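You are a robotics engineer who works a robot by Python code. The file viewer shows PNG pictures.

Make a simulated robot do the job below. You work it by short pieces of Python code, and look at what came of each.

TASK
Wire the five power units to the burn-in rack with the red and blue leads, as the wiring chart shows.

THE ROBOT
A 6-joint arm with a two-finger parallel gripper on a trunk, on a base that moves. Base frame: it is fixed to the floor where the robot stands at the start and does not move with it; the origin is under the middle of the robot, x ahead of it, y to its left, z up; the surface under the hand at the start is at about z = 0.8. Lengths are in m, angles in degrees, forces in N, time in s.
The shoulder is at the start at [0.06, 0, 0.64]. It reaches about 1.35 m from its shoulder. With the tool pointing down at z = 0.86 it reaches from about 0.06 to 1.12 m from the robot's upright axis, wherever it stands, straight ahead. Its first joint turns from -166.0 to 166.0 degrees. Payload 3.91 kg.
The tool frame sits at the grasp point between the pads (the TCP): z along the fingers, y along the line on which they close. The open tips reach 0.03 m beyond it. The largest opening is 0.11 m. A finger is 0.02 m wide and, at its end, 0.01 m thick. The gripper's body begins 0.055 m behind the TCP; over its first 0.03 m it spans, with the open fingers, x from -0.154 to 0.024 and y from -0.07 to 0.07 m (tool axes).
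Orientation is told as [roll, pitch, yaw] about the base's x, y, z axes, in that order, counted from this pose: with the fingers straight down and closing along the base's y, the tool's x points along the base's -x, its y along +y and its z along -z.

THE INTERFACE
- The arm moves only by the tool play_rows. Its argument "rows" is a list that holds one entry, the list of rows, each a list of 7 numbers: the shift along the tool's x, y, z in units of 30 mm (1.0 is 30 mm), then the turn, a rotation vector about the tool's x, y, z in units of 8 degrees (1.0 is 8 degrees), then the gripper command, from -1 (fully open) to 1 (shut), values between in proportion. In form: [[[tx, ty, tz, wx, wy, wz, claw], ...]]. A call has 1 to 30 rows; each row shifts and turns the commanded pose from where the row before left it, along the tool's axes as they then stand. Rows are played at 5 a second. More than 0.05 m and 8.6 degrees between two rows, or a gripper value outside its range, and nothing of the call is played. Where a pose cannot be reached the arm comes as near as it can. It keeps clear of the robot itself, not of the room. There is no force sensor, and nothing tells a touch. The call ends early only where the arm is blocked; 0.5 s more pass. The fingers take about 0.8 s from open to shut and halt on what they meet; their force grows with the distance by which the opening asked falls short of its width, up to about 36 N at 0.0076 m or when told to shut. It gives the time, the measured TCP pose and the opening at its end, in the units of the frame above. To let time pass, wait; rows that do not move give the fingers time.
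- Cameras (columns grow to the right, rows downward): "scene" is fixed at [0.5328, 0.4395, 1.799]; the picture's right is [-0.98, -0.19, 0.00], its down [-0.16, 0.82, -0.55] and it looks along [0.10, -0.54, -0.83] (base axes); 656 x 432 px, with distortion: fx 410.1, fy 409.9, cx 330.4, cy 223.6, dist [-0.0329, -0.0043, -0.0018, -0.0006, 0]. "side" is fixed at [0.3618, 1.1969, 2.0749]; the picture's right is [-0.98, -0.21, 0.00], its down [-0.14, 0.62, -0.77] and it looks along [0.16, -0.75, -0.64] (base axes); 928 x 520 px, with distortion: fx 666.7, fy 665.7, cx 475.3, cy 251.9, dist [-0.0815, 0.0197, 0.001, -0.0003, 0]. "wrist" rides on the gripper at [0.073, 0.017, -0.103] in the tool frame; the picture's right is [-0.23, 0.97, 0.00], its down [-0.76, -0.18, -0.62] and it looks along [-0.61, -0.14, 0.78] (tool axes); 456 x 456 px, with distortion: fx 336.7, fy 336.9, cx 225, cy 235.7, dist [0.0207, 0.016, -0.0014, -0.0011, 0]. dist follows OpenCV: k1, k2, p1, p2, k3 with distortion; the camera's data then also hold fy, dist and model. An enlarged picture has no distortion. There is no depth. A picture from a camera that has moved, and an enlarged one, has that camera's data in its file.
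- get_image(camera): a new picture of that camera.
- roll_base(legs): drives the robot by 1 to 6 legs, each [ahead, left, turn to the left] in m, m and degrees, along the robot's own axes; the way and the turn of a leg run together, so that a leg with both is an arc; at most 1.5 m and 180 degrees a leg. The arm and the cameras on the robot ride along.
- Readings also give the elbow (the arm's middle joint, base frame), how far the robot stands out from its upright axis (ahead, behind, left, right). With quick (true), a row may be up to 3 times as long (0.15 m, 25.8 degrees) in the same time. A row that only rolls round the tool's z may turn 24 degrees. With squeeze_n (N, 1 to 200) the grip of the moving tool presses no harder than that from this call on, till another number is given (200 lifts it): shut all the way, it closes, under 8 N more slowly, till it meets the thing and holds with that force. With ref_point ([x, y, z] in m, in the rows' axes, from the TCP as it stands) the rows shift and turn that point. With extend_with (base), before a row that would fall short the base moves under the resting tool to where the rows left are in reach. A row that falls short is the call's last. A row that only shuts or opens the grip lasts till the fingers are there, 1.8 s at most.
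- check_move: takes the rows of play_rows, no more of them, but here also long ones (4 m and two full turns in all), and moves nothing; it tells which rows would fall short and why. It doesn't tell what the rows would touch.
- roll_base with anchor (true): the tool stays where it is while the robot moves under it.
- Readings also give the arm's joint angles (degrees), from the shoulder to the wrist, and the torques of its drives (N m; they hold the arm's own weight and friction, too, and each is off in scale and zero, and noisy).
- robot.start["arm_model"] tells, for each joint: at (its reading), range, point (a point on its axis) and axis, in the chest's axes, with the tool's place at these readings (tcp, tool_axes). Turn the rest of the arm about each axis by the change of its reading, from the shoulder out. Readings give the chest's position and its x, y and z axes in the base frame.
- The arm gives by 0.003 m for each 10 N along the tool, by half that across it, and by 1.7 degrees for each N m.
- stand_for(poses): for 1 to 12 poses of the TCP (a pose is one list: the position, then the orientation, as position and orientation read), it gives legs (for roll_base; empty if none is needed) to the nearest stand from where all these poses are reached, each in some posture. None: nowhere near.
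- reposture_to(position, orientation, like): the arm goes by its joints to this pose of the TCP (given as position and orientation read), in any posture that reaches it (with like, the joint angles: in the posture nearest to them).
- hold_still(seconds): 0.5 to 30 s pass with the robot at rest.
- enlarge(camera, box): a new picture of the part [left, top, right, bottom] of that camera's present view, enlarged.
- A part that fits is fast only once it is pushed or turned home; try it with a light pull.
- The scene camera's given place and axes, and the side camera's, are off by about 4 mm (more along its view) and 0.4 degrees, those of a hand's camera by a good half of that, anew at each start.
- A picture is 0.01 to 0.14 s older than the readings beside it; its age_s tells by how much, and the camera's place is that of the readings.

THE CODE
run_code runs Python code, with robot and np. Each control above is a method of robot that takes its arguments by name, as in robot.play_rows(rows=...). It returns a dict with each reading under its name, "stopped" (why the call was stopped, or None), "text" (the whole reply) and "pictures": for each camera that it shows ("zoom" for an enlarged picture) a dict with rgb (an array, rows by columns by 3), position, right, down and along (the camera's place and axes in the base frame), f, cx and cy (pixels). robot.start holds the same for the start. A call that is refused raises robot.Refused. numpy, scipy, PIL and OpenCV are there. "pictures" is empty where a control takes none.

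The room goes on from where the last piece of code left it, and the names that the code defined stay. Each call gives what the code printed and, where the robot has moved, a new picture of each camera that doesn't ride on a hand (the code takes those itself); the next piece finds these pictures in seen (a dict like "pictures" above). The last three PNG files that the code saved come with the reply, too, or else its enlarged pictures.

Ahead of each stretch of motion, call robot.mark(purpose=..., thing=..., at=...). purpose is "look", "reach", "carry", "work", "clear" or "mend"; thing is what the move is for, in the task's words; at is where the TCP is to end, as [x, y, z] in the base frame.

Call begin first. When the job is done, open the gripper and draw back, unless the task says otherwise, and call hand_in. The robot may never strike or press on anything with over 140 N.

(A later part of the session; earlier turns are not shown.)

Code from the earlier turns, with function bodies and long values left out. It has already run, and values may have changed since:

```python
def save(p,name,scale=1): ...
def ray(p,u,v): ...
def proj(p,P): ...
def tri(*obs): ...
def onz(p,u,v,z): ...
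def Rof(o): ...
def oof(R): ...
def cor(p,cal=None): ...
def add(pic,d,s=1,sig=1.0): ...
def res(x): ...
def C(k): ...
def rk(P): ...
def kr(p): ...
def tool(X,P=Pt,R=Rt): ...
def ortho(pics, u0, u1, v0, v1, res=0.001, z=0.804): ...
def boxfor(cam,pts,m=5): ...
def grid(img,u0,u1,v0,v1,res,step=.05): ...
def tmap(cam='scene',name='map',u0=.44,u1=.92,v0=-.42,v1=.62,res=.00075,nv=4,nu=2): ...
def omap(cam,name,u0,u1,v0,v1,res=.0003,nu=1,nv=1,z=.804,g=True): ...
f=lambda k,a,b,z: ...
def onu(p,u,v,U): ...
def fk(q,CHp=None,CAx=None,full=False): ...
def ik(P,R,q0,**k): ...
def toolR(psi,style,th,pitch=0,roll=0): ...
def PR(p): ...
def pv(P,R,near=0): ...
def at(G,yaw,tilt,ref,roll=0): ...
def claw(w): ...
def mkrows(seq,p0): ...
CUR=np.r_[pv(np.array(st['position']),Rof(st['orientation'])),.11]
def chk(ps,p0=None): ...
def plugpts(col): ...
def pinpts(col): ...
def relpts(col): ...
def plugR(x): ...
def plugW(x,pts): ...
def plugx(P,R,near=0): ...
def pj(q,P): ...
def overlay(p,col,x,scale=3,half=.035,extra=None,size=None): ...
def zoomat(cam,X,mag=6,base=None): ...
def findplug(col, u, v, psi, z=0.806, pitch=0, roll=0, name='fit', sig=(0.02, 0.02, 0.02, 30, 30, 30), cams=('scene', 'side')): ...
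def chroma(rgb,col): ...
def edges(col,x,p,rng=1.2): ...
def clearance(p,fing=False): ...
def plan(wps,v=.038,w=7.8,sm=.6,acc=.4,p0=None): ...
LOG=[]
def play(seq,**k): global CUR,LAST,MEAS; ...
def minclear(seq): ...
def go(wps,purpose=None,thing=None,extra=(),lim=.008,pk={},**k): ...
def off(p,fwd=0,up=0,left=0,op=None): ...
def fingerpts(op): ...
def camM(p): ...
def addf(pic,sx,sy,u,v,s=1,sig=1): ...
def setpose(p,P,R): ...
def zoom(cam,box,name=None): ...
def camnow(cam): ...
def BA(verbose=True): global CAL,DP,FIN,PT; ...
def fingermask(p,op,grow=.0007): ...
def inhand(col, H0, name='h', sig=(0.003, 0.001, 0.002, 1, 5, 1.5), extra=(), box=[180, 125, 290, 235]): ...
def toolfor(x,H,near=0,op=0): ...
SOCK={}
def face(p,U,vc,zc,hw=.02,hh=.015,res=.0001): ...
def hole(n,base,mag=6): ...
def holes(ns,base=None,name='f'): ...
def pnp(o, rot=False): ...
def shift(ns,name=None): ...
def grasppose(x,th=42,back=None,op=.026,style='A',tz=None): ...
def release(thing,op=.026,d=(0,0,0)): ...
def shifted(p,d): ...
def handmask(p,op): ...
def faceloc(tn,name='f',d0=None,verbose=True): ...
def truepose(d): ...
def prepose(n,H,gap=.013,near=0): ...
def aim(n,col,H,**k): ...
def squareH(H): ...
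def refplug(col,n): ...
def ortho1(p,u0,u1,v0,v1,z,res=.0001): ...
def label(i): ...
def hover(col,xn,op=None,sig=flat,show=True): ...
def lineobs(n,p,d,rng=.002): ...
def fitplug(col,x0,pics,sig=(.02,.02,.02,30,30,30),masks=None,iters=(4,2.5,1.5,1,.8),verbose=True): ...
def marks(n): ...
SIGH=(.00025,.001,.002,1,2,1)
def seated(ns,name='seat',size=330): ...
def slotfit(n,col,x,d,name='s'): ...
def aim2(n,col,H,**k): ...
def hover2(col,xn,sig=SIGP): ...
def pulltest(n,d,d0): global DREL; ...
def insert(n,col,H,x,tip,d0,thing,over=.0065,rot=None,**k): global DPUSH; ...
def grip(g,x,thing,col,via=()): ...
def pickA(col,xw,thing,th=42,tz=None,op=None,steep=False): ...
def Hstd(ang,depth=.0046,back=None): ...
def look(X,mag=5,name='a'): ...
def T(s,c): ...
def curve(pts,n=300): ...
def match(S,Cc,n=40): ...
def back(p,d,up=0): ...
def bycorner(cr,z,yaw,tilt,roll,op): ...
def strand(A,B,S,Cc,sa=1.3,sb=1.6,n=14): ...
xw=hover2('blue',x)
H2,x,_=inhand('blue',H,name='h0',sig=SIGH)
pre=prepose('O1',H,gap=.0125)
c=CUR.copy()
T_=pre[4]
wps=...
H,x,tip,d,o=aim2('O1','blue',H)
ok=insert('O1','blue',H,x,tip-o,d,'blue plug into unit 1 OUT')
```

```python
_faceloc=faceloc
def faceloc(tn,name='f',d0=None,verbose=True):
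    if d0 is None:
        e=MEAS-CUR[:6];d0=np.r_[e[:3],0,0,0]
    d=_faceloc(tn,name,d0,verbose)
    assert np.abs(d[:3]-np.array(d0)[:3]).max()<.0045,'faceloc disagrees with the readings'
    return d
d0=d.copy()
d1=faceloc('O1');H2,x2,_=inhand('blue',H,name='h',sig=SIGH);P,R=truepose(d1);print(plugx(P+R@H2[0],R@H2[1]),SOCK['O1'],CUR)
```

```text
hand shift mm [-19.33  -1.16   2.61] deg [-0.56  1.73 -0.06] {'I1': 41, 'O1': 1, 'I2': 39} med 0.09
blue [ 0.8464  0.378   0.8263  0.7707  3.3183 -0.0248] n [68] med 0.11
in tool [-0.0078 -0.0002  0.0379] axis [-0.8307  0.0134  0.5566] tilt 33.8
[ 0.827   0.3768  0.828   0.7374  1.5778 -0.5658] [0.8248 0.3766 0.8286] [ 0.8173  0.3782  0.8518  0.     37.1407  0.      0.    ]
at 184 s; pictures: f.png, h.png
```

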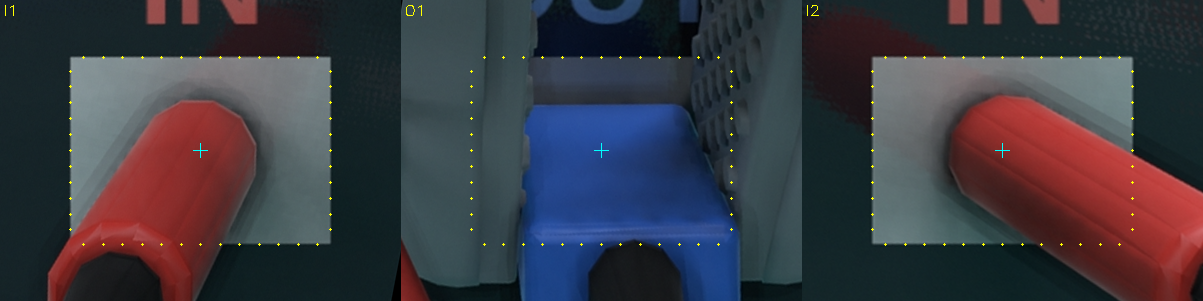

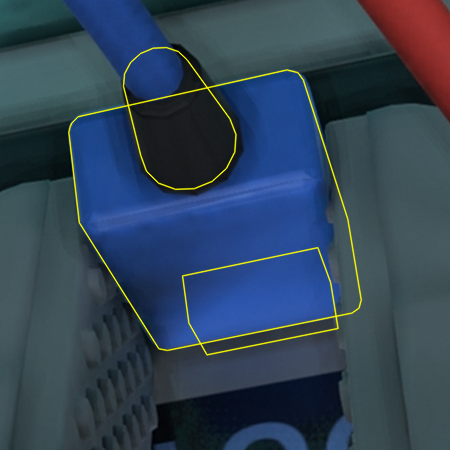

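```python
c=CUR.copy();t=c.copy();t[:3]=[.7993,.3764,.855]
robot.mark(purpose='work',thing='blue plug in unit 1 OUT: light pull',at=[float(q) for q in kr(t[:3])])
play([c+(t-c)*k for k in(.35,.75,1)]);print(LOG[-1][4][5])
H2,x2,tip2,d3=aim('O1','blue',H2,sig=SIGH);print('held back',(d3[0]-d0[0])*1e3)
DREL=(d3[:3]-d0[:3])*[.8,.5,.5];print(DREL)
```

```text
t 185.5 meas [ 0.7984  0.3752  0.8535  0.1598 37.4    -0.0794] err mm [-0.9 -1.2 -1.5] deg [ 0.16  0.26 -0.08] open 0.0168 q [-9.3, 14.1, 0.0, 100.1, -30.8, 36.1, 50.1]
-0.47
hand shift mm [-1.5   0.41 -1.61] deg [-0.09 -0.07  0.27] {'I1': 40, 'O1': 6, 'I2': 38} med 0.08
blue [0.8283 0.3763 0.8295 0.9028 3.3706 0.1043] n [67] med 0.1
in tool [-0.0077 -0.0001  0.0378] axis [-0.8312  0.0157  0.5558] tilt 33.8
plug [0.8268 0.3769 0.8279 1.1808 3.4367 0.0143] tip-socket mm [10.97  0.47 -0.11]
held back 1.744175252635763
[ 0.0014  0.0001 -0.0003]
at 185 s; pictures: scene, side, f.png, h.png
```

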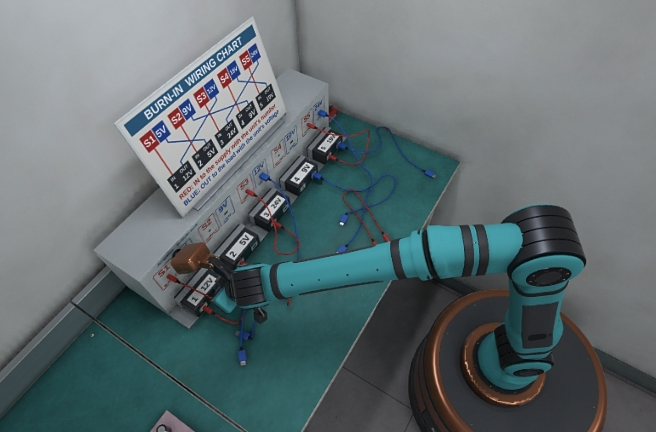

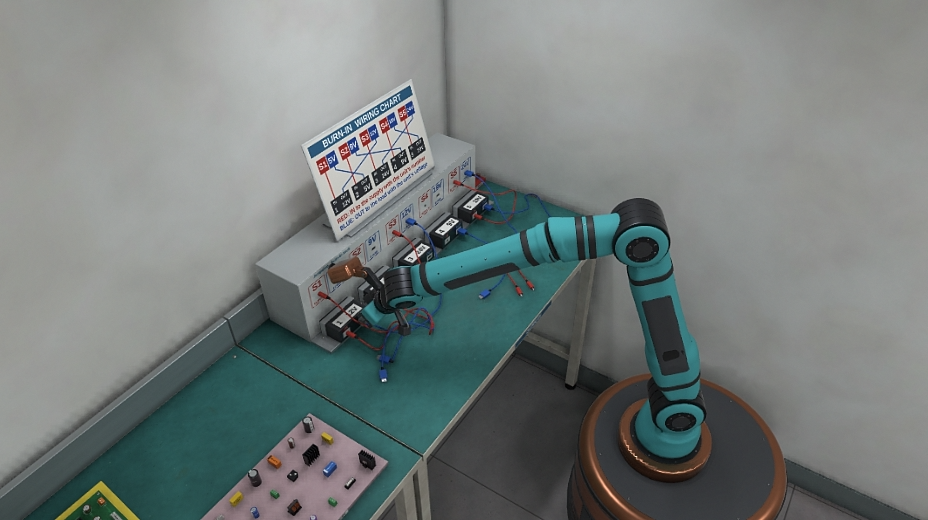

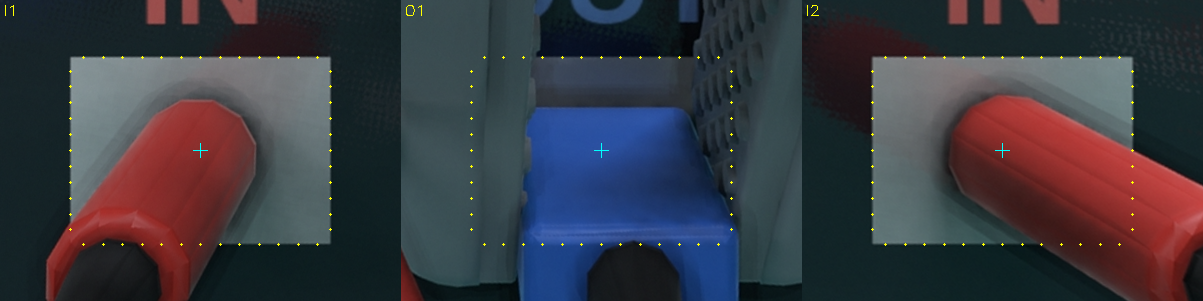

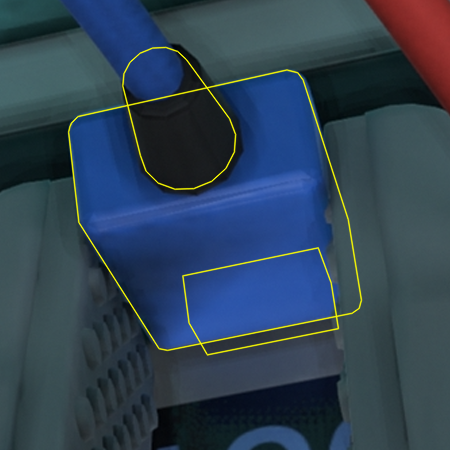

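```python
save(robot.get_image(camera='wrist')['pictures']['wrist'],'w.png',2)
look([.71,.33,.82],mag=6,name='k')
```

```text
at 185 s; pictures: w.png, k1.png, k2.png
```

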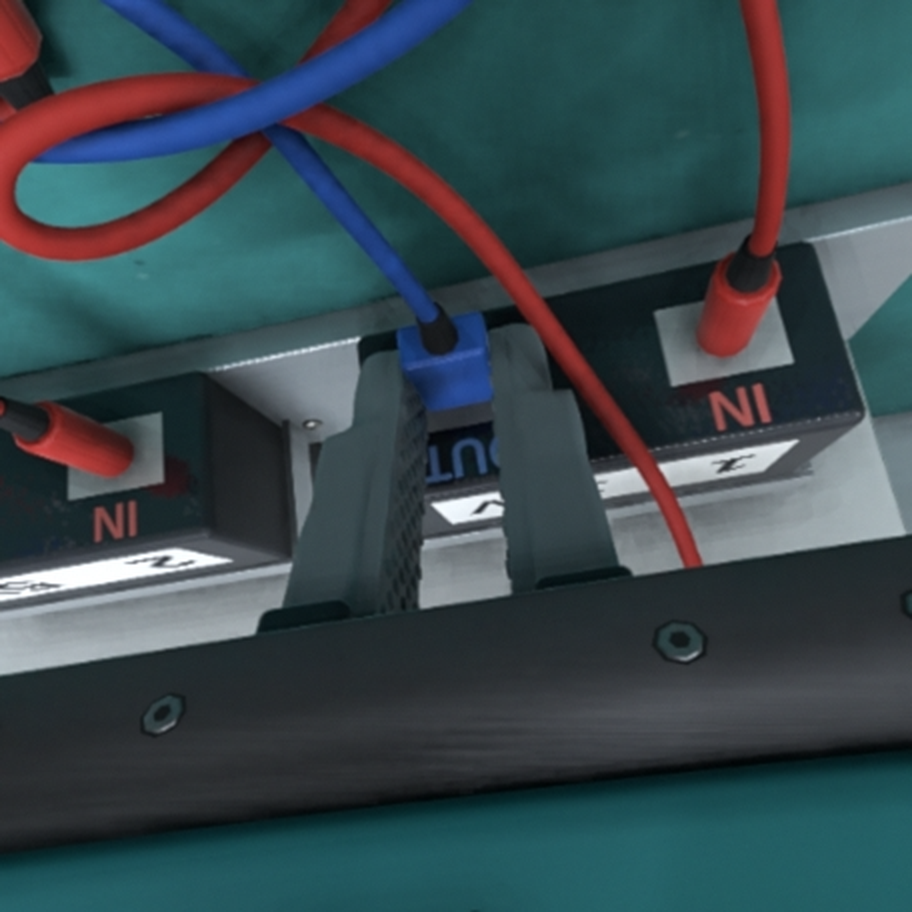

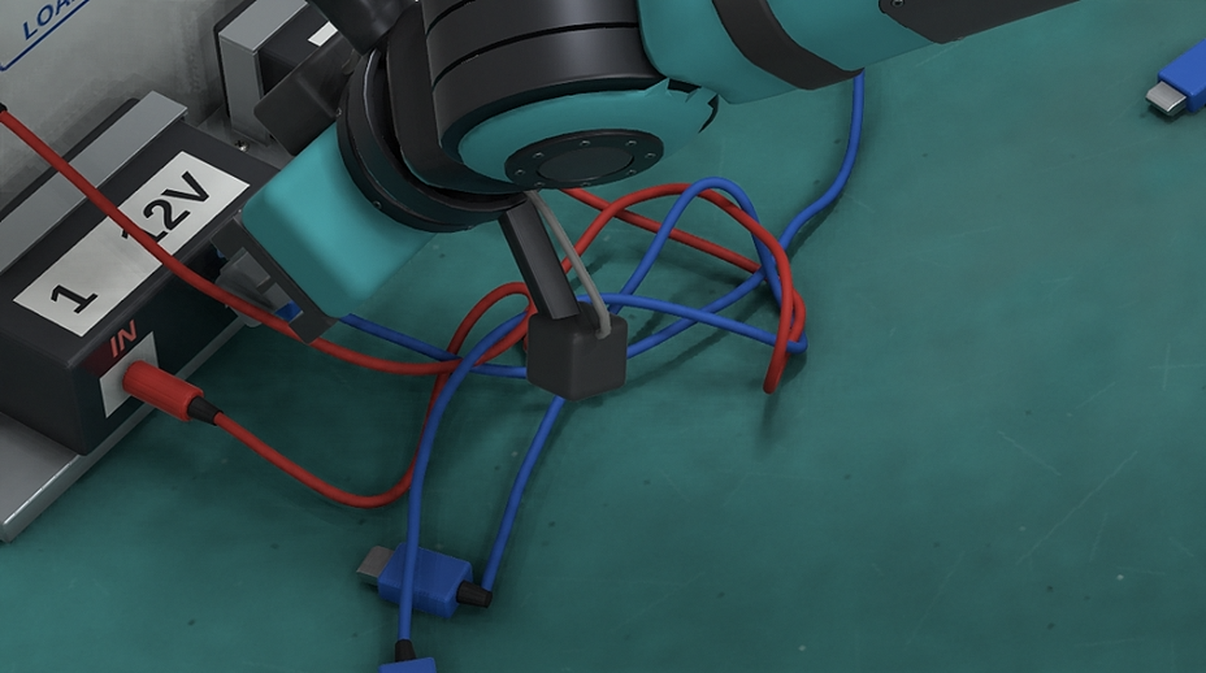

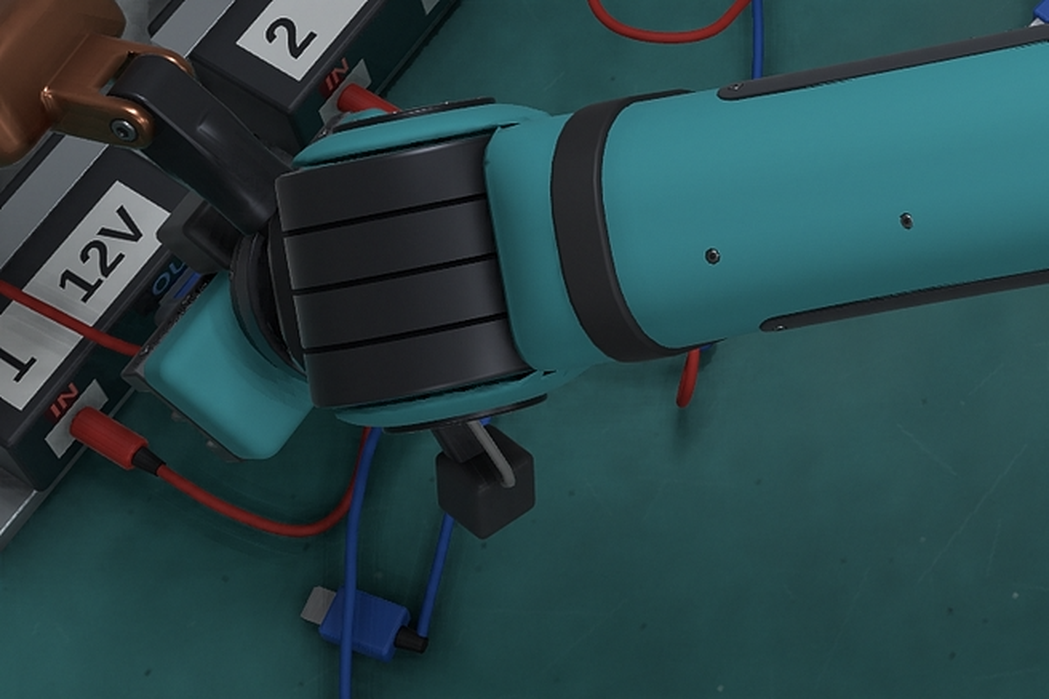

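```python
A=zoomat('side',kr([.70,.34,.82]),5);B=zoomat('scene',kr([.70,.34,.82]),3.75)
X,e=tri((cor(A),596/1.3,354/1.3),(cor(B),521/1.6,353/1.6));print('tip',rk(X),e)
A2=zoomat('side',kr([.76,.36,.84]),5);print('body',rk(onz(cor(A2),705/1.3,378/1.3,.807)))
w=camnow('wrist');print('rear relief',rk(onz(cor(w),42/2,100/2,.804)),rk(onz(cor(w),15/2,65/2,.806)))
A3=zoomat('side',kr([.71,.33,.82]),6)
print('R2 end',[rk(onz(cor(A3),a_/1.3,b_/1.3,z_)).round(3) for a_,b_,z_ in[(565,268,.815),(620,205,.83),(680,188,.84)]])
```

```text
tip [0.706  0.3398 0.8053] [0.2, 0.2]
body [0.7335 0.3335 0.807 ]
rear relief [0.7503 0.3301 0.804 ] [0.7429 0.3326 0.806 ]
R2 end [array([0.744, 0.309, 0.815]), array([0.737, 0.286, 0.83 ]), array([0.718, 0.276, 0.84 ])]
at 185 s; pictures: 810_zoom.png, 811_zoom.png, 813_zoom.png
```

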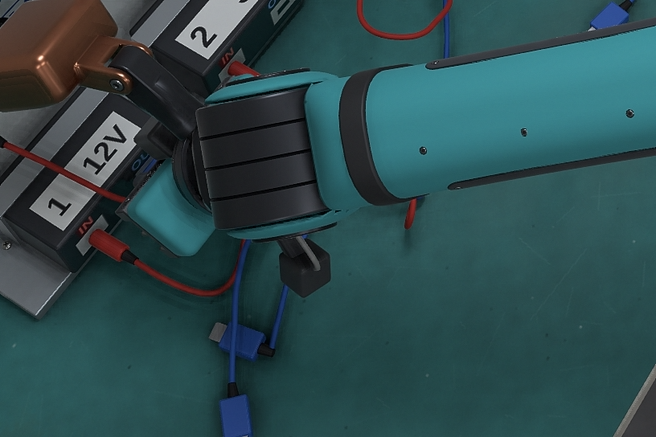

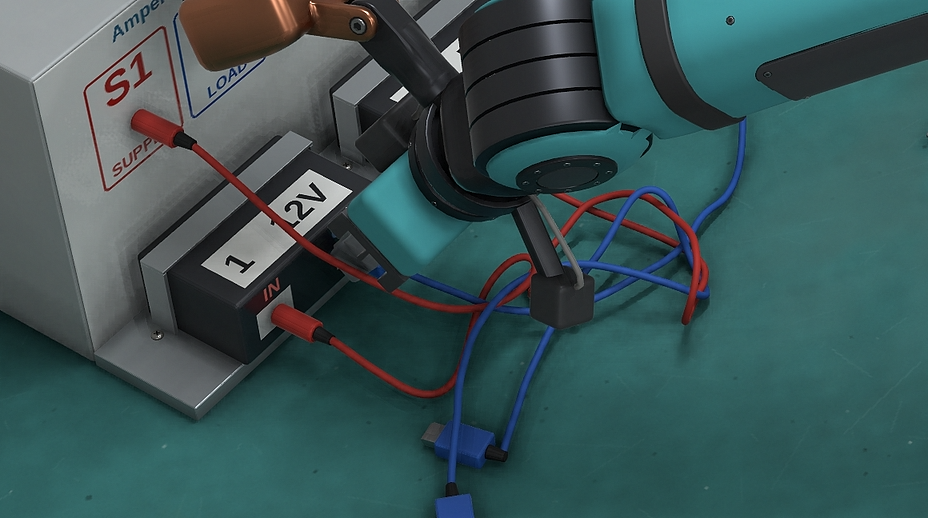

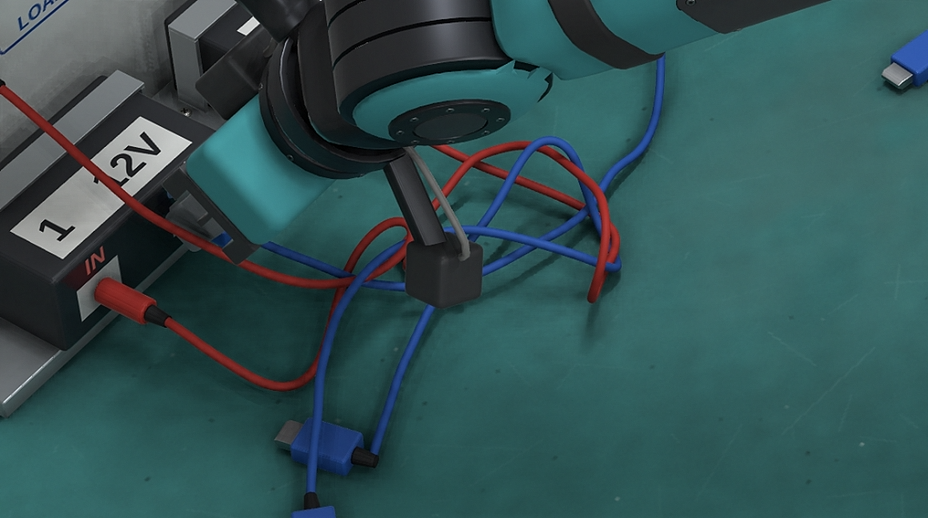

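```python
release('blue plug in unit 1 OUT',op=.028,d=DREL);c=CUR.copy()
hv=np.r_[.737,.283,.885,80,20,0,.02]
go([off(c,-.012,.035),[.76,.33,.915,40,28,0,.024],hv],'reach','red lead of unit 2, near its free plug',v=.025,w=8.3,sm=1.2)
save(robot.get_image(camera='wrist')['pictures']['wrist'],'w.png',2)
look([.72,.31,.82],mag=6,name='k')
```

```text
t 186.1 meas [ 0.7965  0.3774  0.8541  0.3598 37.4    -0.0794] err mm [-4.2  0.9 -0.6] deg [ 0.36  0.26 -0.08] open 0.0275 q [-9.3, 14.1, 0.0, 100.1, -30.9, 36.1, 50.1]
13 rows {'table': 0.087, 'wall': 0.533, 'units': 0.065, 'rack': 0.017, 'chart': 0.047} {'table': 0.0332, 'units': 0.0003, 'rack': 0.0753}
t 189.4 meas [ 0.7347  0.2822  0.885  80.1205 20.4     0.    ] err mm [-2.3 -0.8  0. ] deg [0.12 0.4  0.  ] open 0.0206 q [4.7, 10.8, 0.0, 98.1, 20.5, 63.4, -72.2]
at 189 s; pictures: scene, side, w.png, k1.png, k2.png
```

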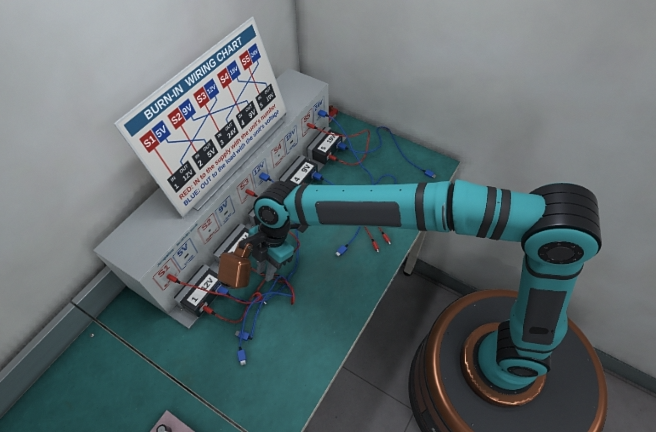

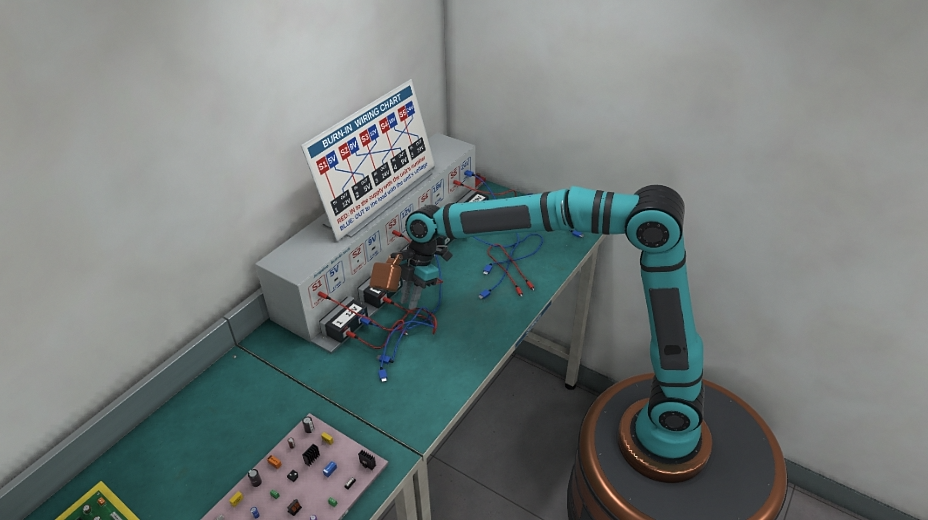

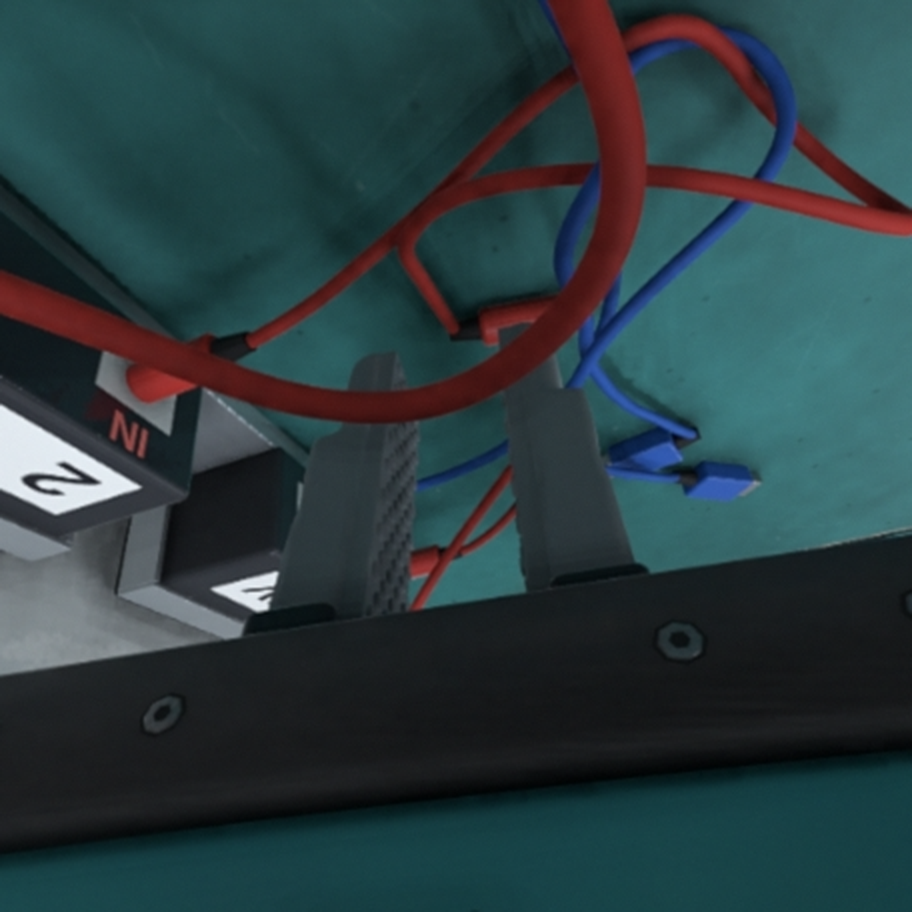

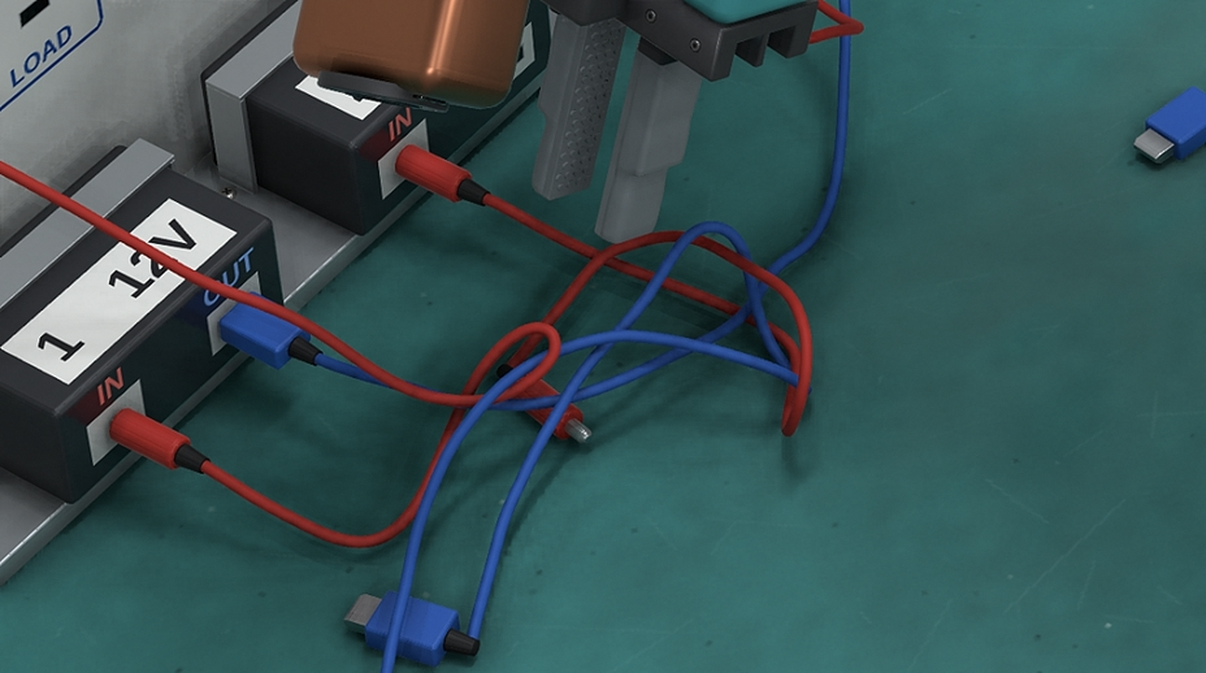

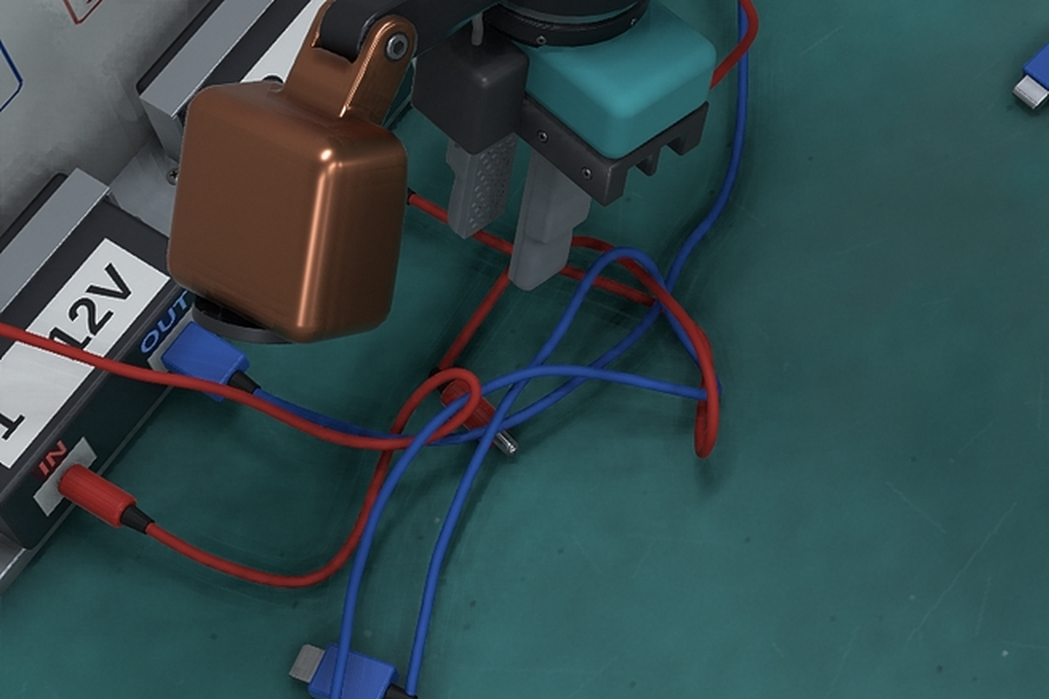

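```python
W=camnow('wrist');A=zoomat('side',kr([.72,.31,.82]),6)
def ontoline(Pw,pts,Ps,S,sw=2,ss=1.3):
    S=curve(S,300)/ss;out=[];Pw,Ps=cor(Pw),cor(Ps)
    for q in pts:
        r=[tri((Pw,q[0]/sw,q[1]/sw),(Ps,*s)) for s in S];k=int(np.argmin([e[0] for _,e in r]));out.append(np.r_[rk(r[k][0]),r[k][1][0]])
    return np.array(out)
E=ontoline(W,[(458,332),(444,312),(430,290),(416,268),(408,248),(420,215),(470,187),(560,174)],A,[(505,372),(530,345),(552,315),(575,285),(605,258),(650,238),(700,240)]);print(E.round(4))
x,im,pics=findplug('red',.728,.335,167,name='fit')
print('R2 first',ontoline(W,[(300,308),(380,250),(450,185)],A,[(490,202),(560,238),(610,262),(670,285),(735,310)]).round(3))
```

```text
[[0.7484 0.3314 0.8053 0.7   ]
 [0.7514 0.3273 0.7995 0.1   ]
 [0.7525 0.3187 0.7977 0.    ]
 [0.7497 0.3015 0.8069 0.    ]
 [0.7459 0.2873 0.8163 0.    ]
 [0.7371 0.2744 0.8239 0.    ]
 [0.7231 0.2678 0.8308 0.    ]
 [0.7069 0.2693 0.8376 2.1   ]]
red [  0.7137   0.339    0.8049 166.7438  -0.1098  -0.    ] n [32, 51] med 0.44
R2 first [[0.776 0.285 0.826 0.1  ]
 [0.751 0.282 0.82  0.   ]
 [0.73  0.276 0.815 0.1  ]]
at 189 s; pictures: fit.png
```

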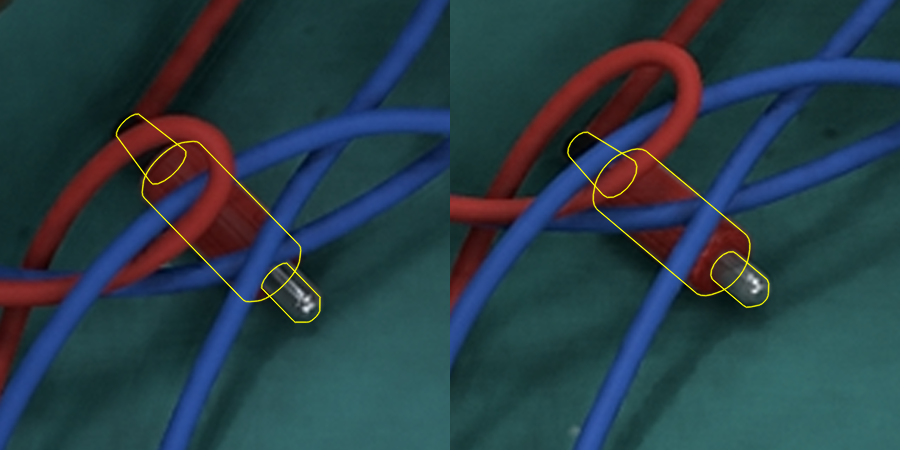

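```python
look([.75,.19,.87],mag=6,name='k')
Wc=cor(W);
for q,wd in [((585,10),48),((620,150),46),((590,275),38),((500,370),32),((380,405),31),((200,365),32),((10,292),33)]:
    o_,d_=ray(Wc,q[0]/2,q[1]/2);dep=.004*W['f']/(wd/2);X=o_+d_*dep/(d_@Wc['along']);print(q,rk(X).round(3))
```

```text
(585, 10) [0.698 0.213 0.894]
(620, 150) [0.698 0.221 0.901]
(590, 275) [0.704 0.234 0.901]
(500, 370) [0.717 0.245 0.9  ]
(380, 405) [0.733 0.243 0.901]
(200, 365) [0.752 0.231 0.896]
(10, 292) [0.768 0.217 0.889]
at 189 s; pictures: k1.png, k2.png
```

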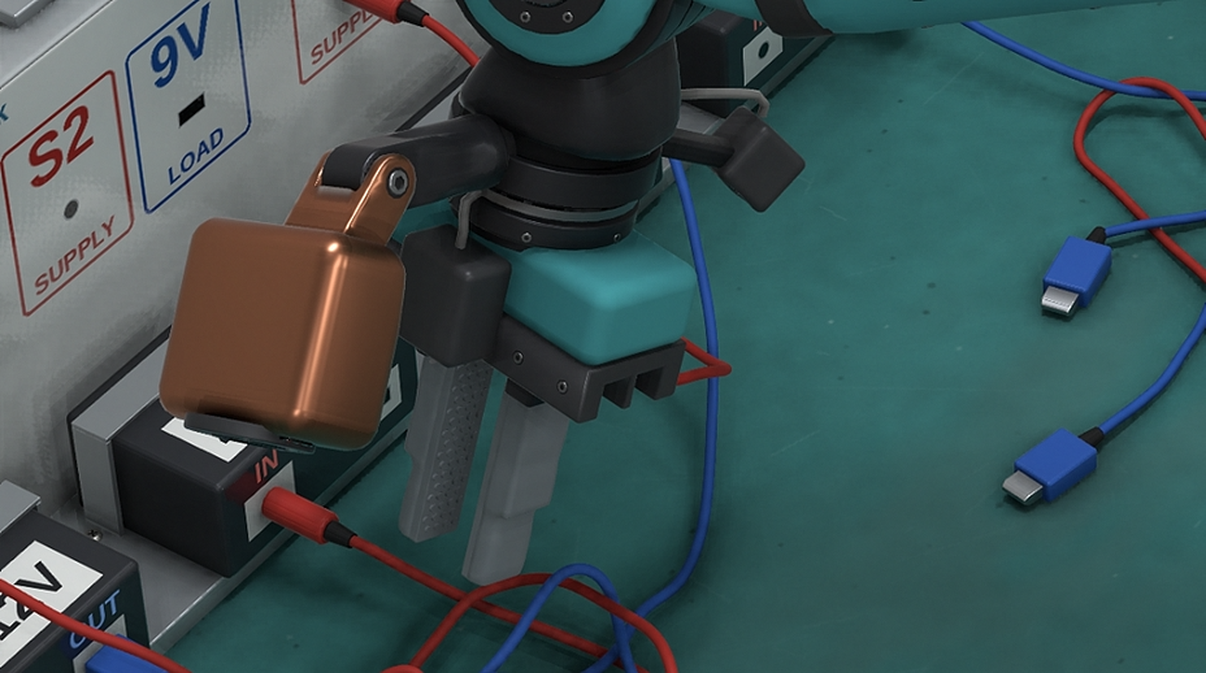

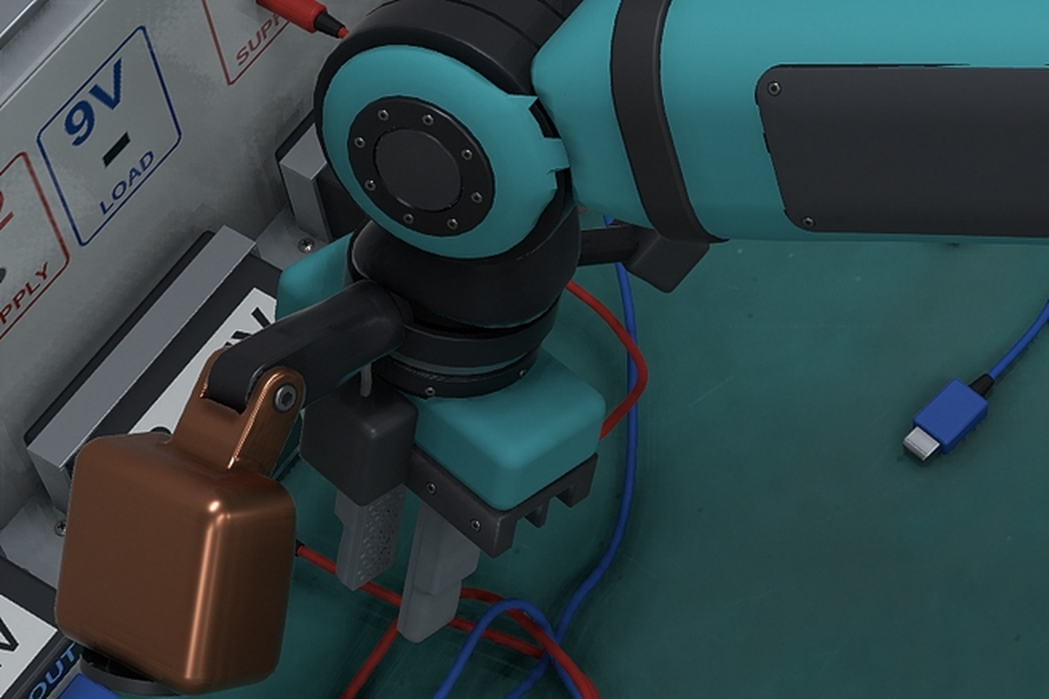

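```python
g=np.r_[.750,.305,.8335,85,3,0,.018]
go([[.748,.30,.862,84,6,0,.018],g],'reach','red lead of unit 2, near its free plug',v=.016,w=8.3,sm=.8)
save(robot.get_image(camera='wrist')['pictures']['wrist'],'w.png',2)
save(zoom('wrist',[150,110,290,250]),'z.png',2)
```

```text
6 rows {'table': 0.087, 'wall': 0.545, 'units': 0.03, 'rack': 0.076, 'chart': 0.087} {'table': 0.003, 'units': 0.0445, 'rack': 0.1195}
t 191.0 meas [ 0.7484  0.3045  0.8349 85.1205  3.3     0.    ] err mm [-1.6 -0.5  1.4] deg [0.12 0.3  0.  ] open 0.0189 q [-0.9, 16.2, 0.0, 94.8, 3.1, 67.4, -64.7]
at 191 s; pictures: scene, side, w.png, z.png
```

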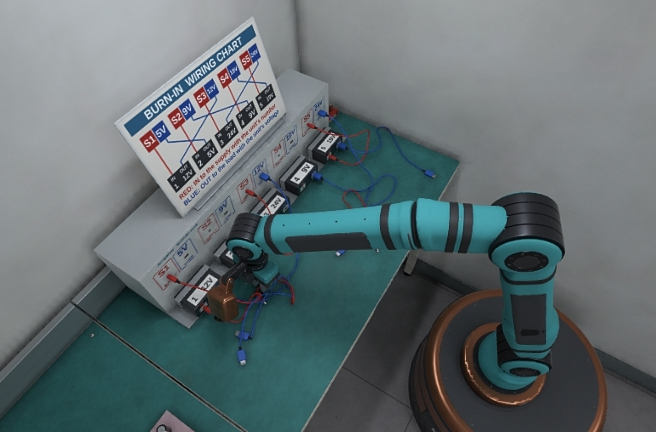

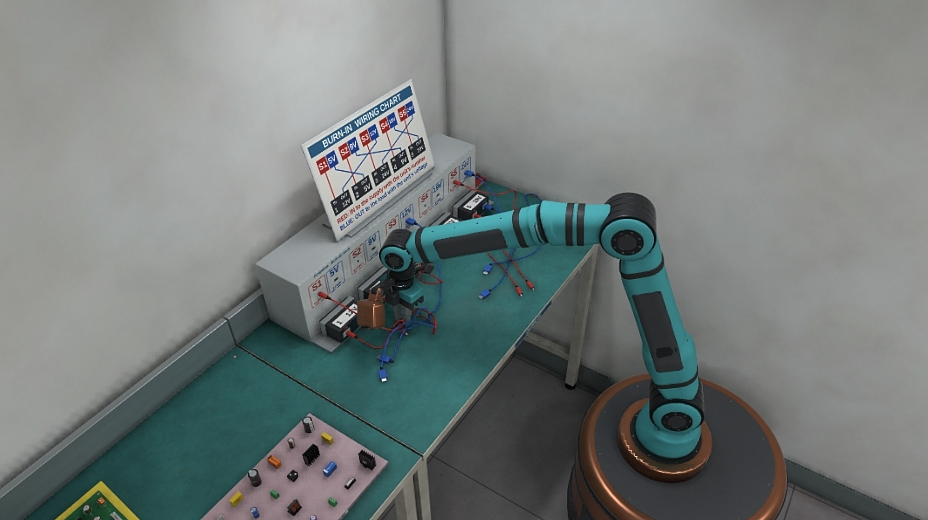

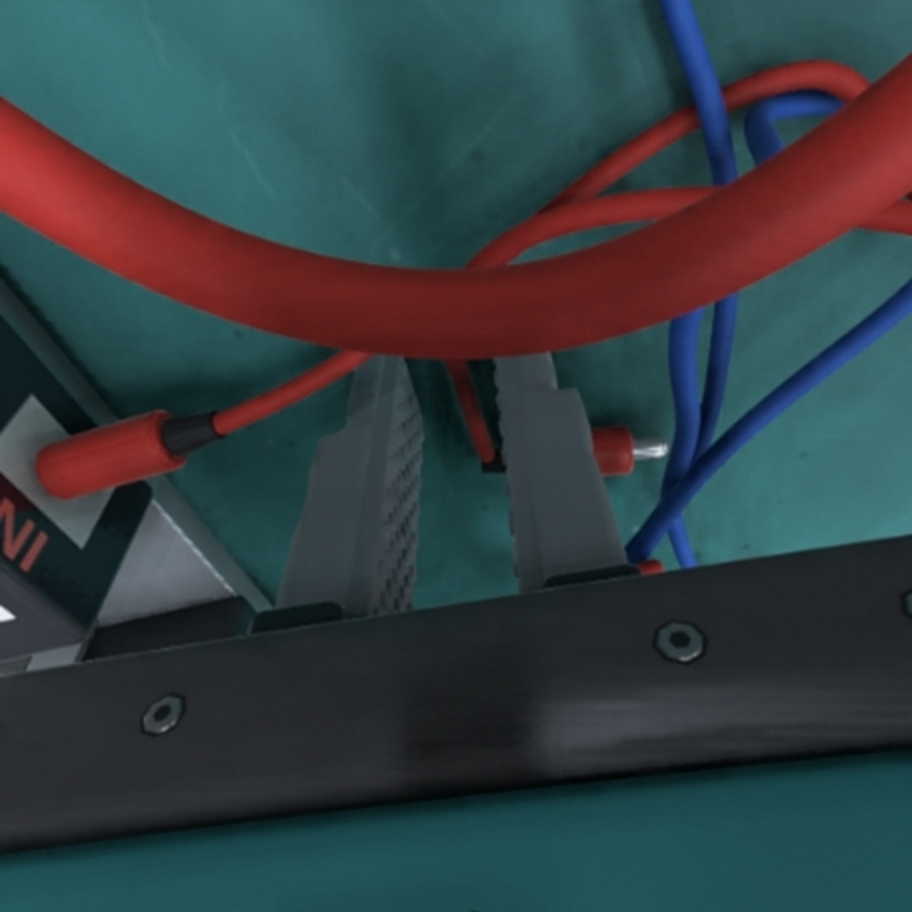

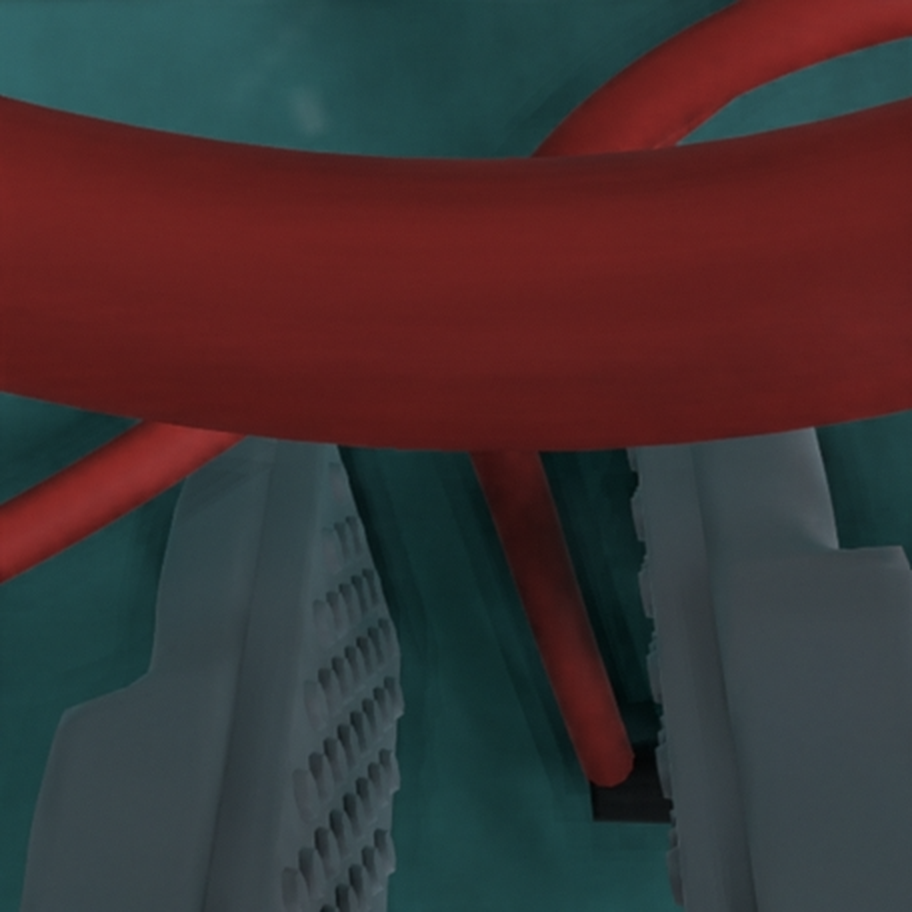

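```python
c=CUR.copy();c[6]=.0005;play([c]);print(LAST['opening'])
o_=.0005
wps=[[.757,.295,.851,80,6,0,o_],[.752,.268,.895,58,18,0,o_],[.745,.224,.888,25,32,0,o_]]
go(wps,'carry','red plug of unit 2, by its lead, to free table',v=.016,w=7,sm=1.2)
save(robot.get_image(camera='wrist')['pictures']['wrist'],'w.png',2)
look([.74,.26,.84],mag=6,name='k')
```

```text
t 191.6 meas [ 0.7483  0.3044  0.8347 85.2259  3.1     0.0999] err mm [-1.7 -0.6  1.2] deg [0.23 0.1  0.1 ] open 0.0028 q [-0.9, 16.3, 0.0, 94.8, 3.1, 67.4, -64.8]
0.0028
12 rows {'table': 0.092, 'wall': 0.503, 'units': 0.035, 'rack': 0.024, 'chart': 0.054} {'table': 0.008, 'units': 0.0491, 'rack': 0.1241}
t 194.6 meas [ 0.7418  0.2241  0.8879 25.1675 32.     -0.0848] err mm [-3.2  0.1 -0.1] deg [ 0.17  0.   -0.08] open 0.0028 q [5.7, 3.3, 0.0, 109.0, 9.1, 36.2, -16.1]
at 195 s; pictures: scene, side, w.png, k1.png, k2.png
```

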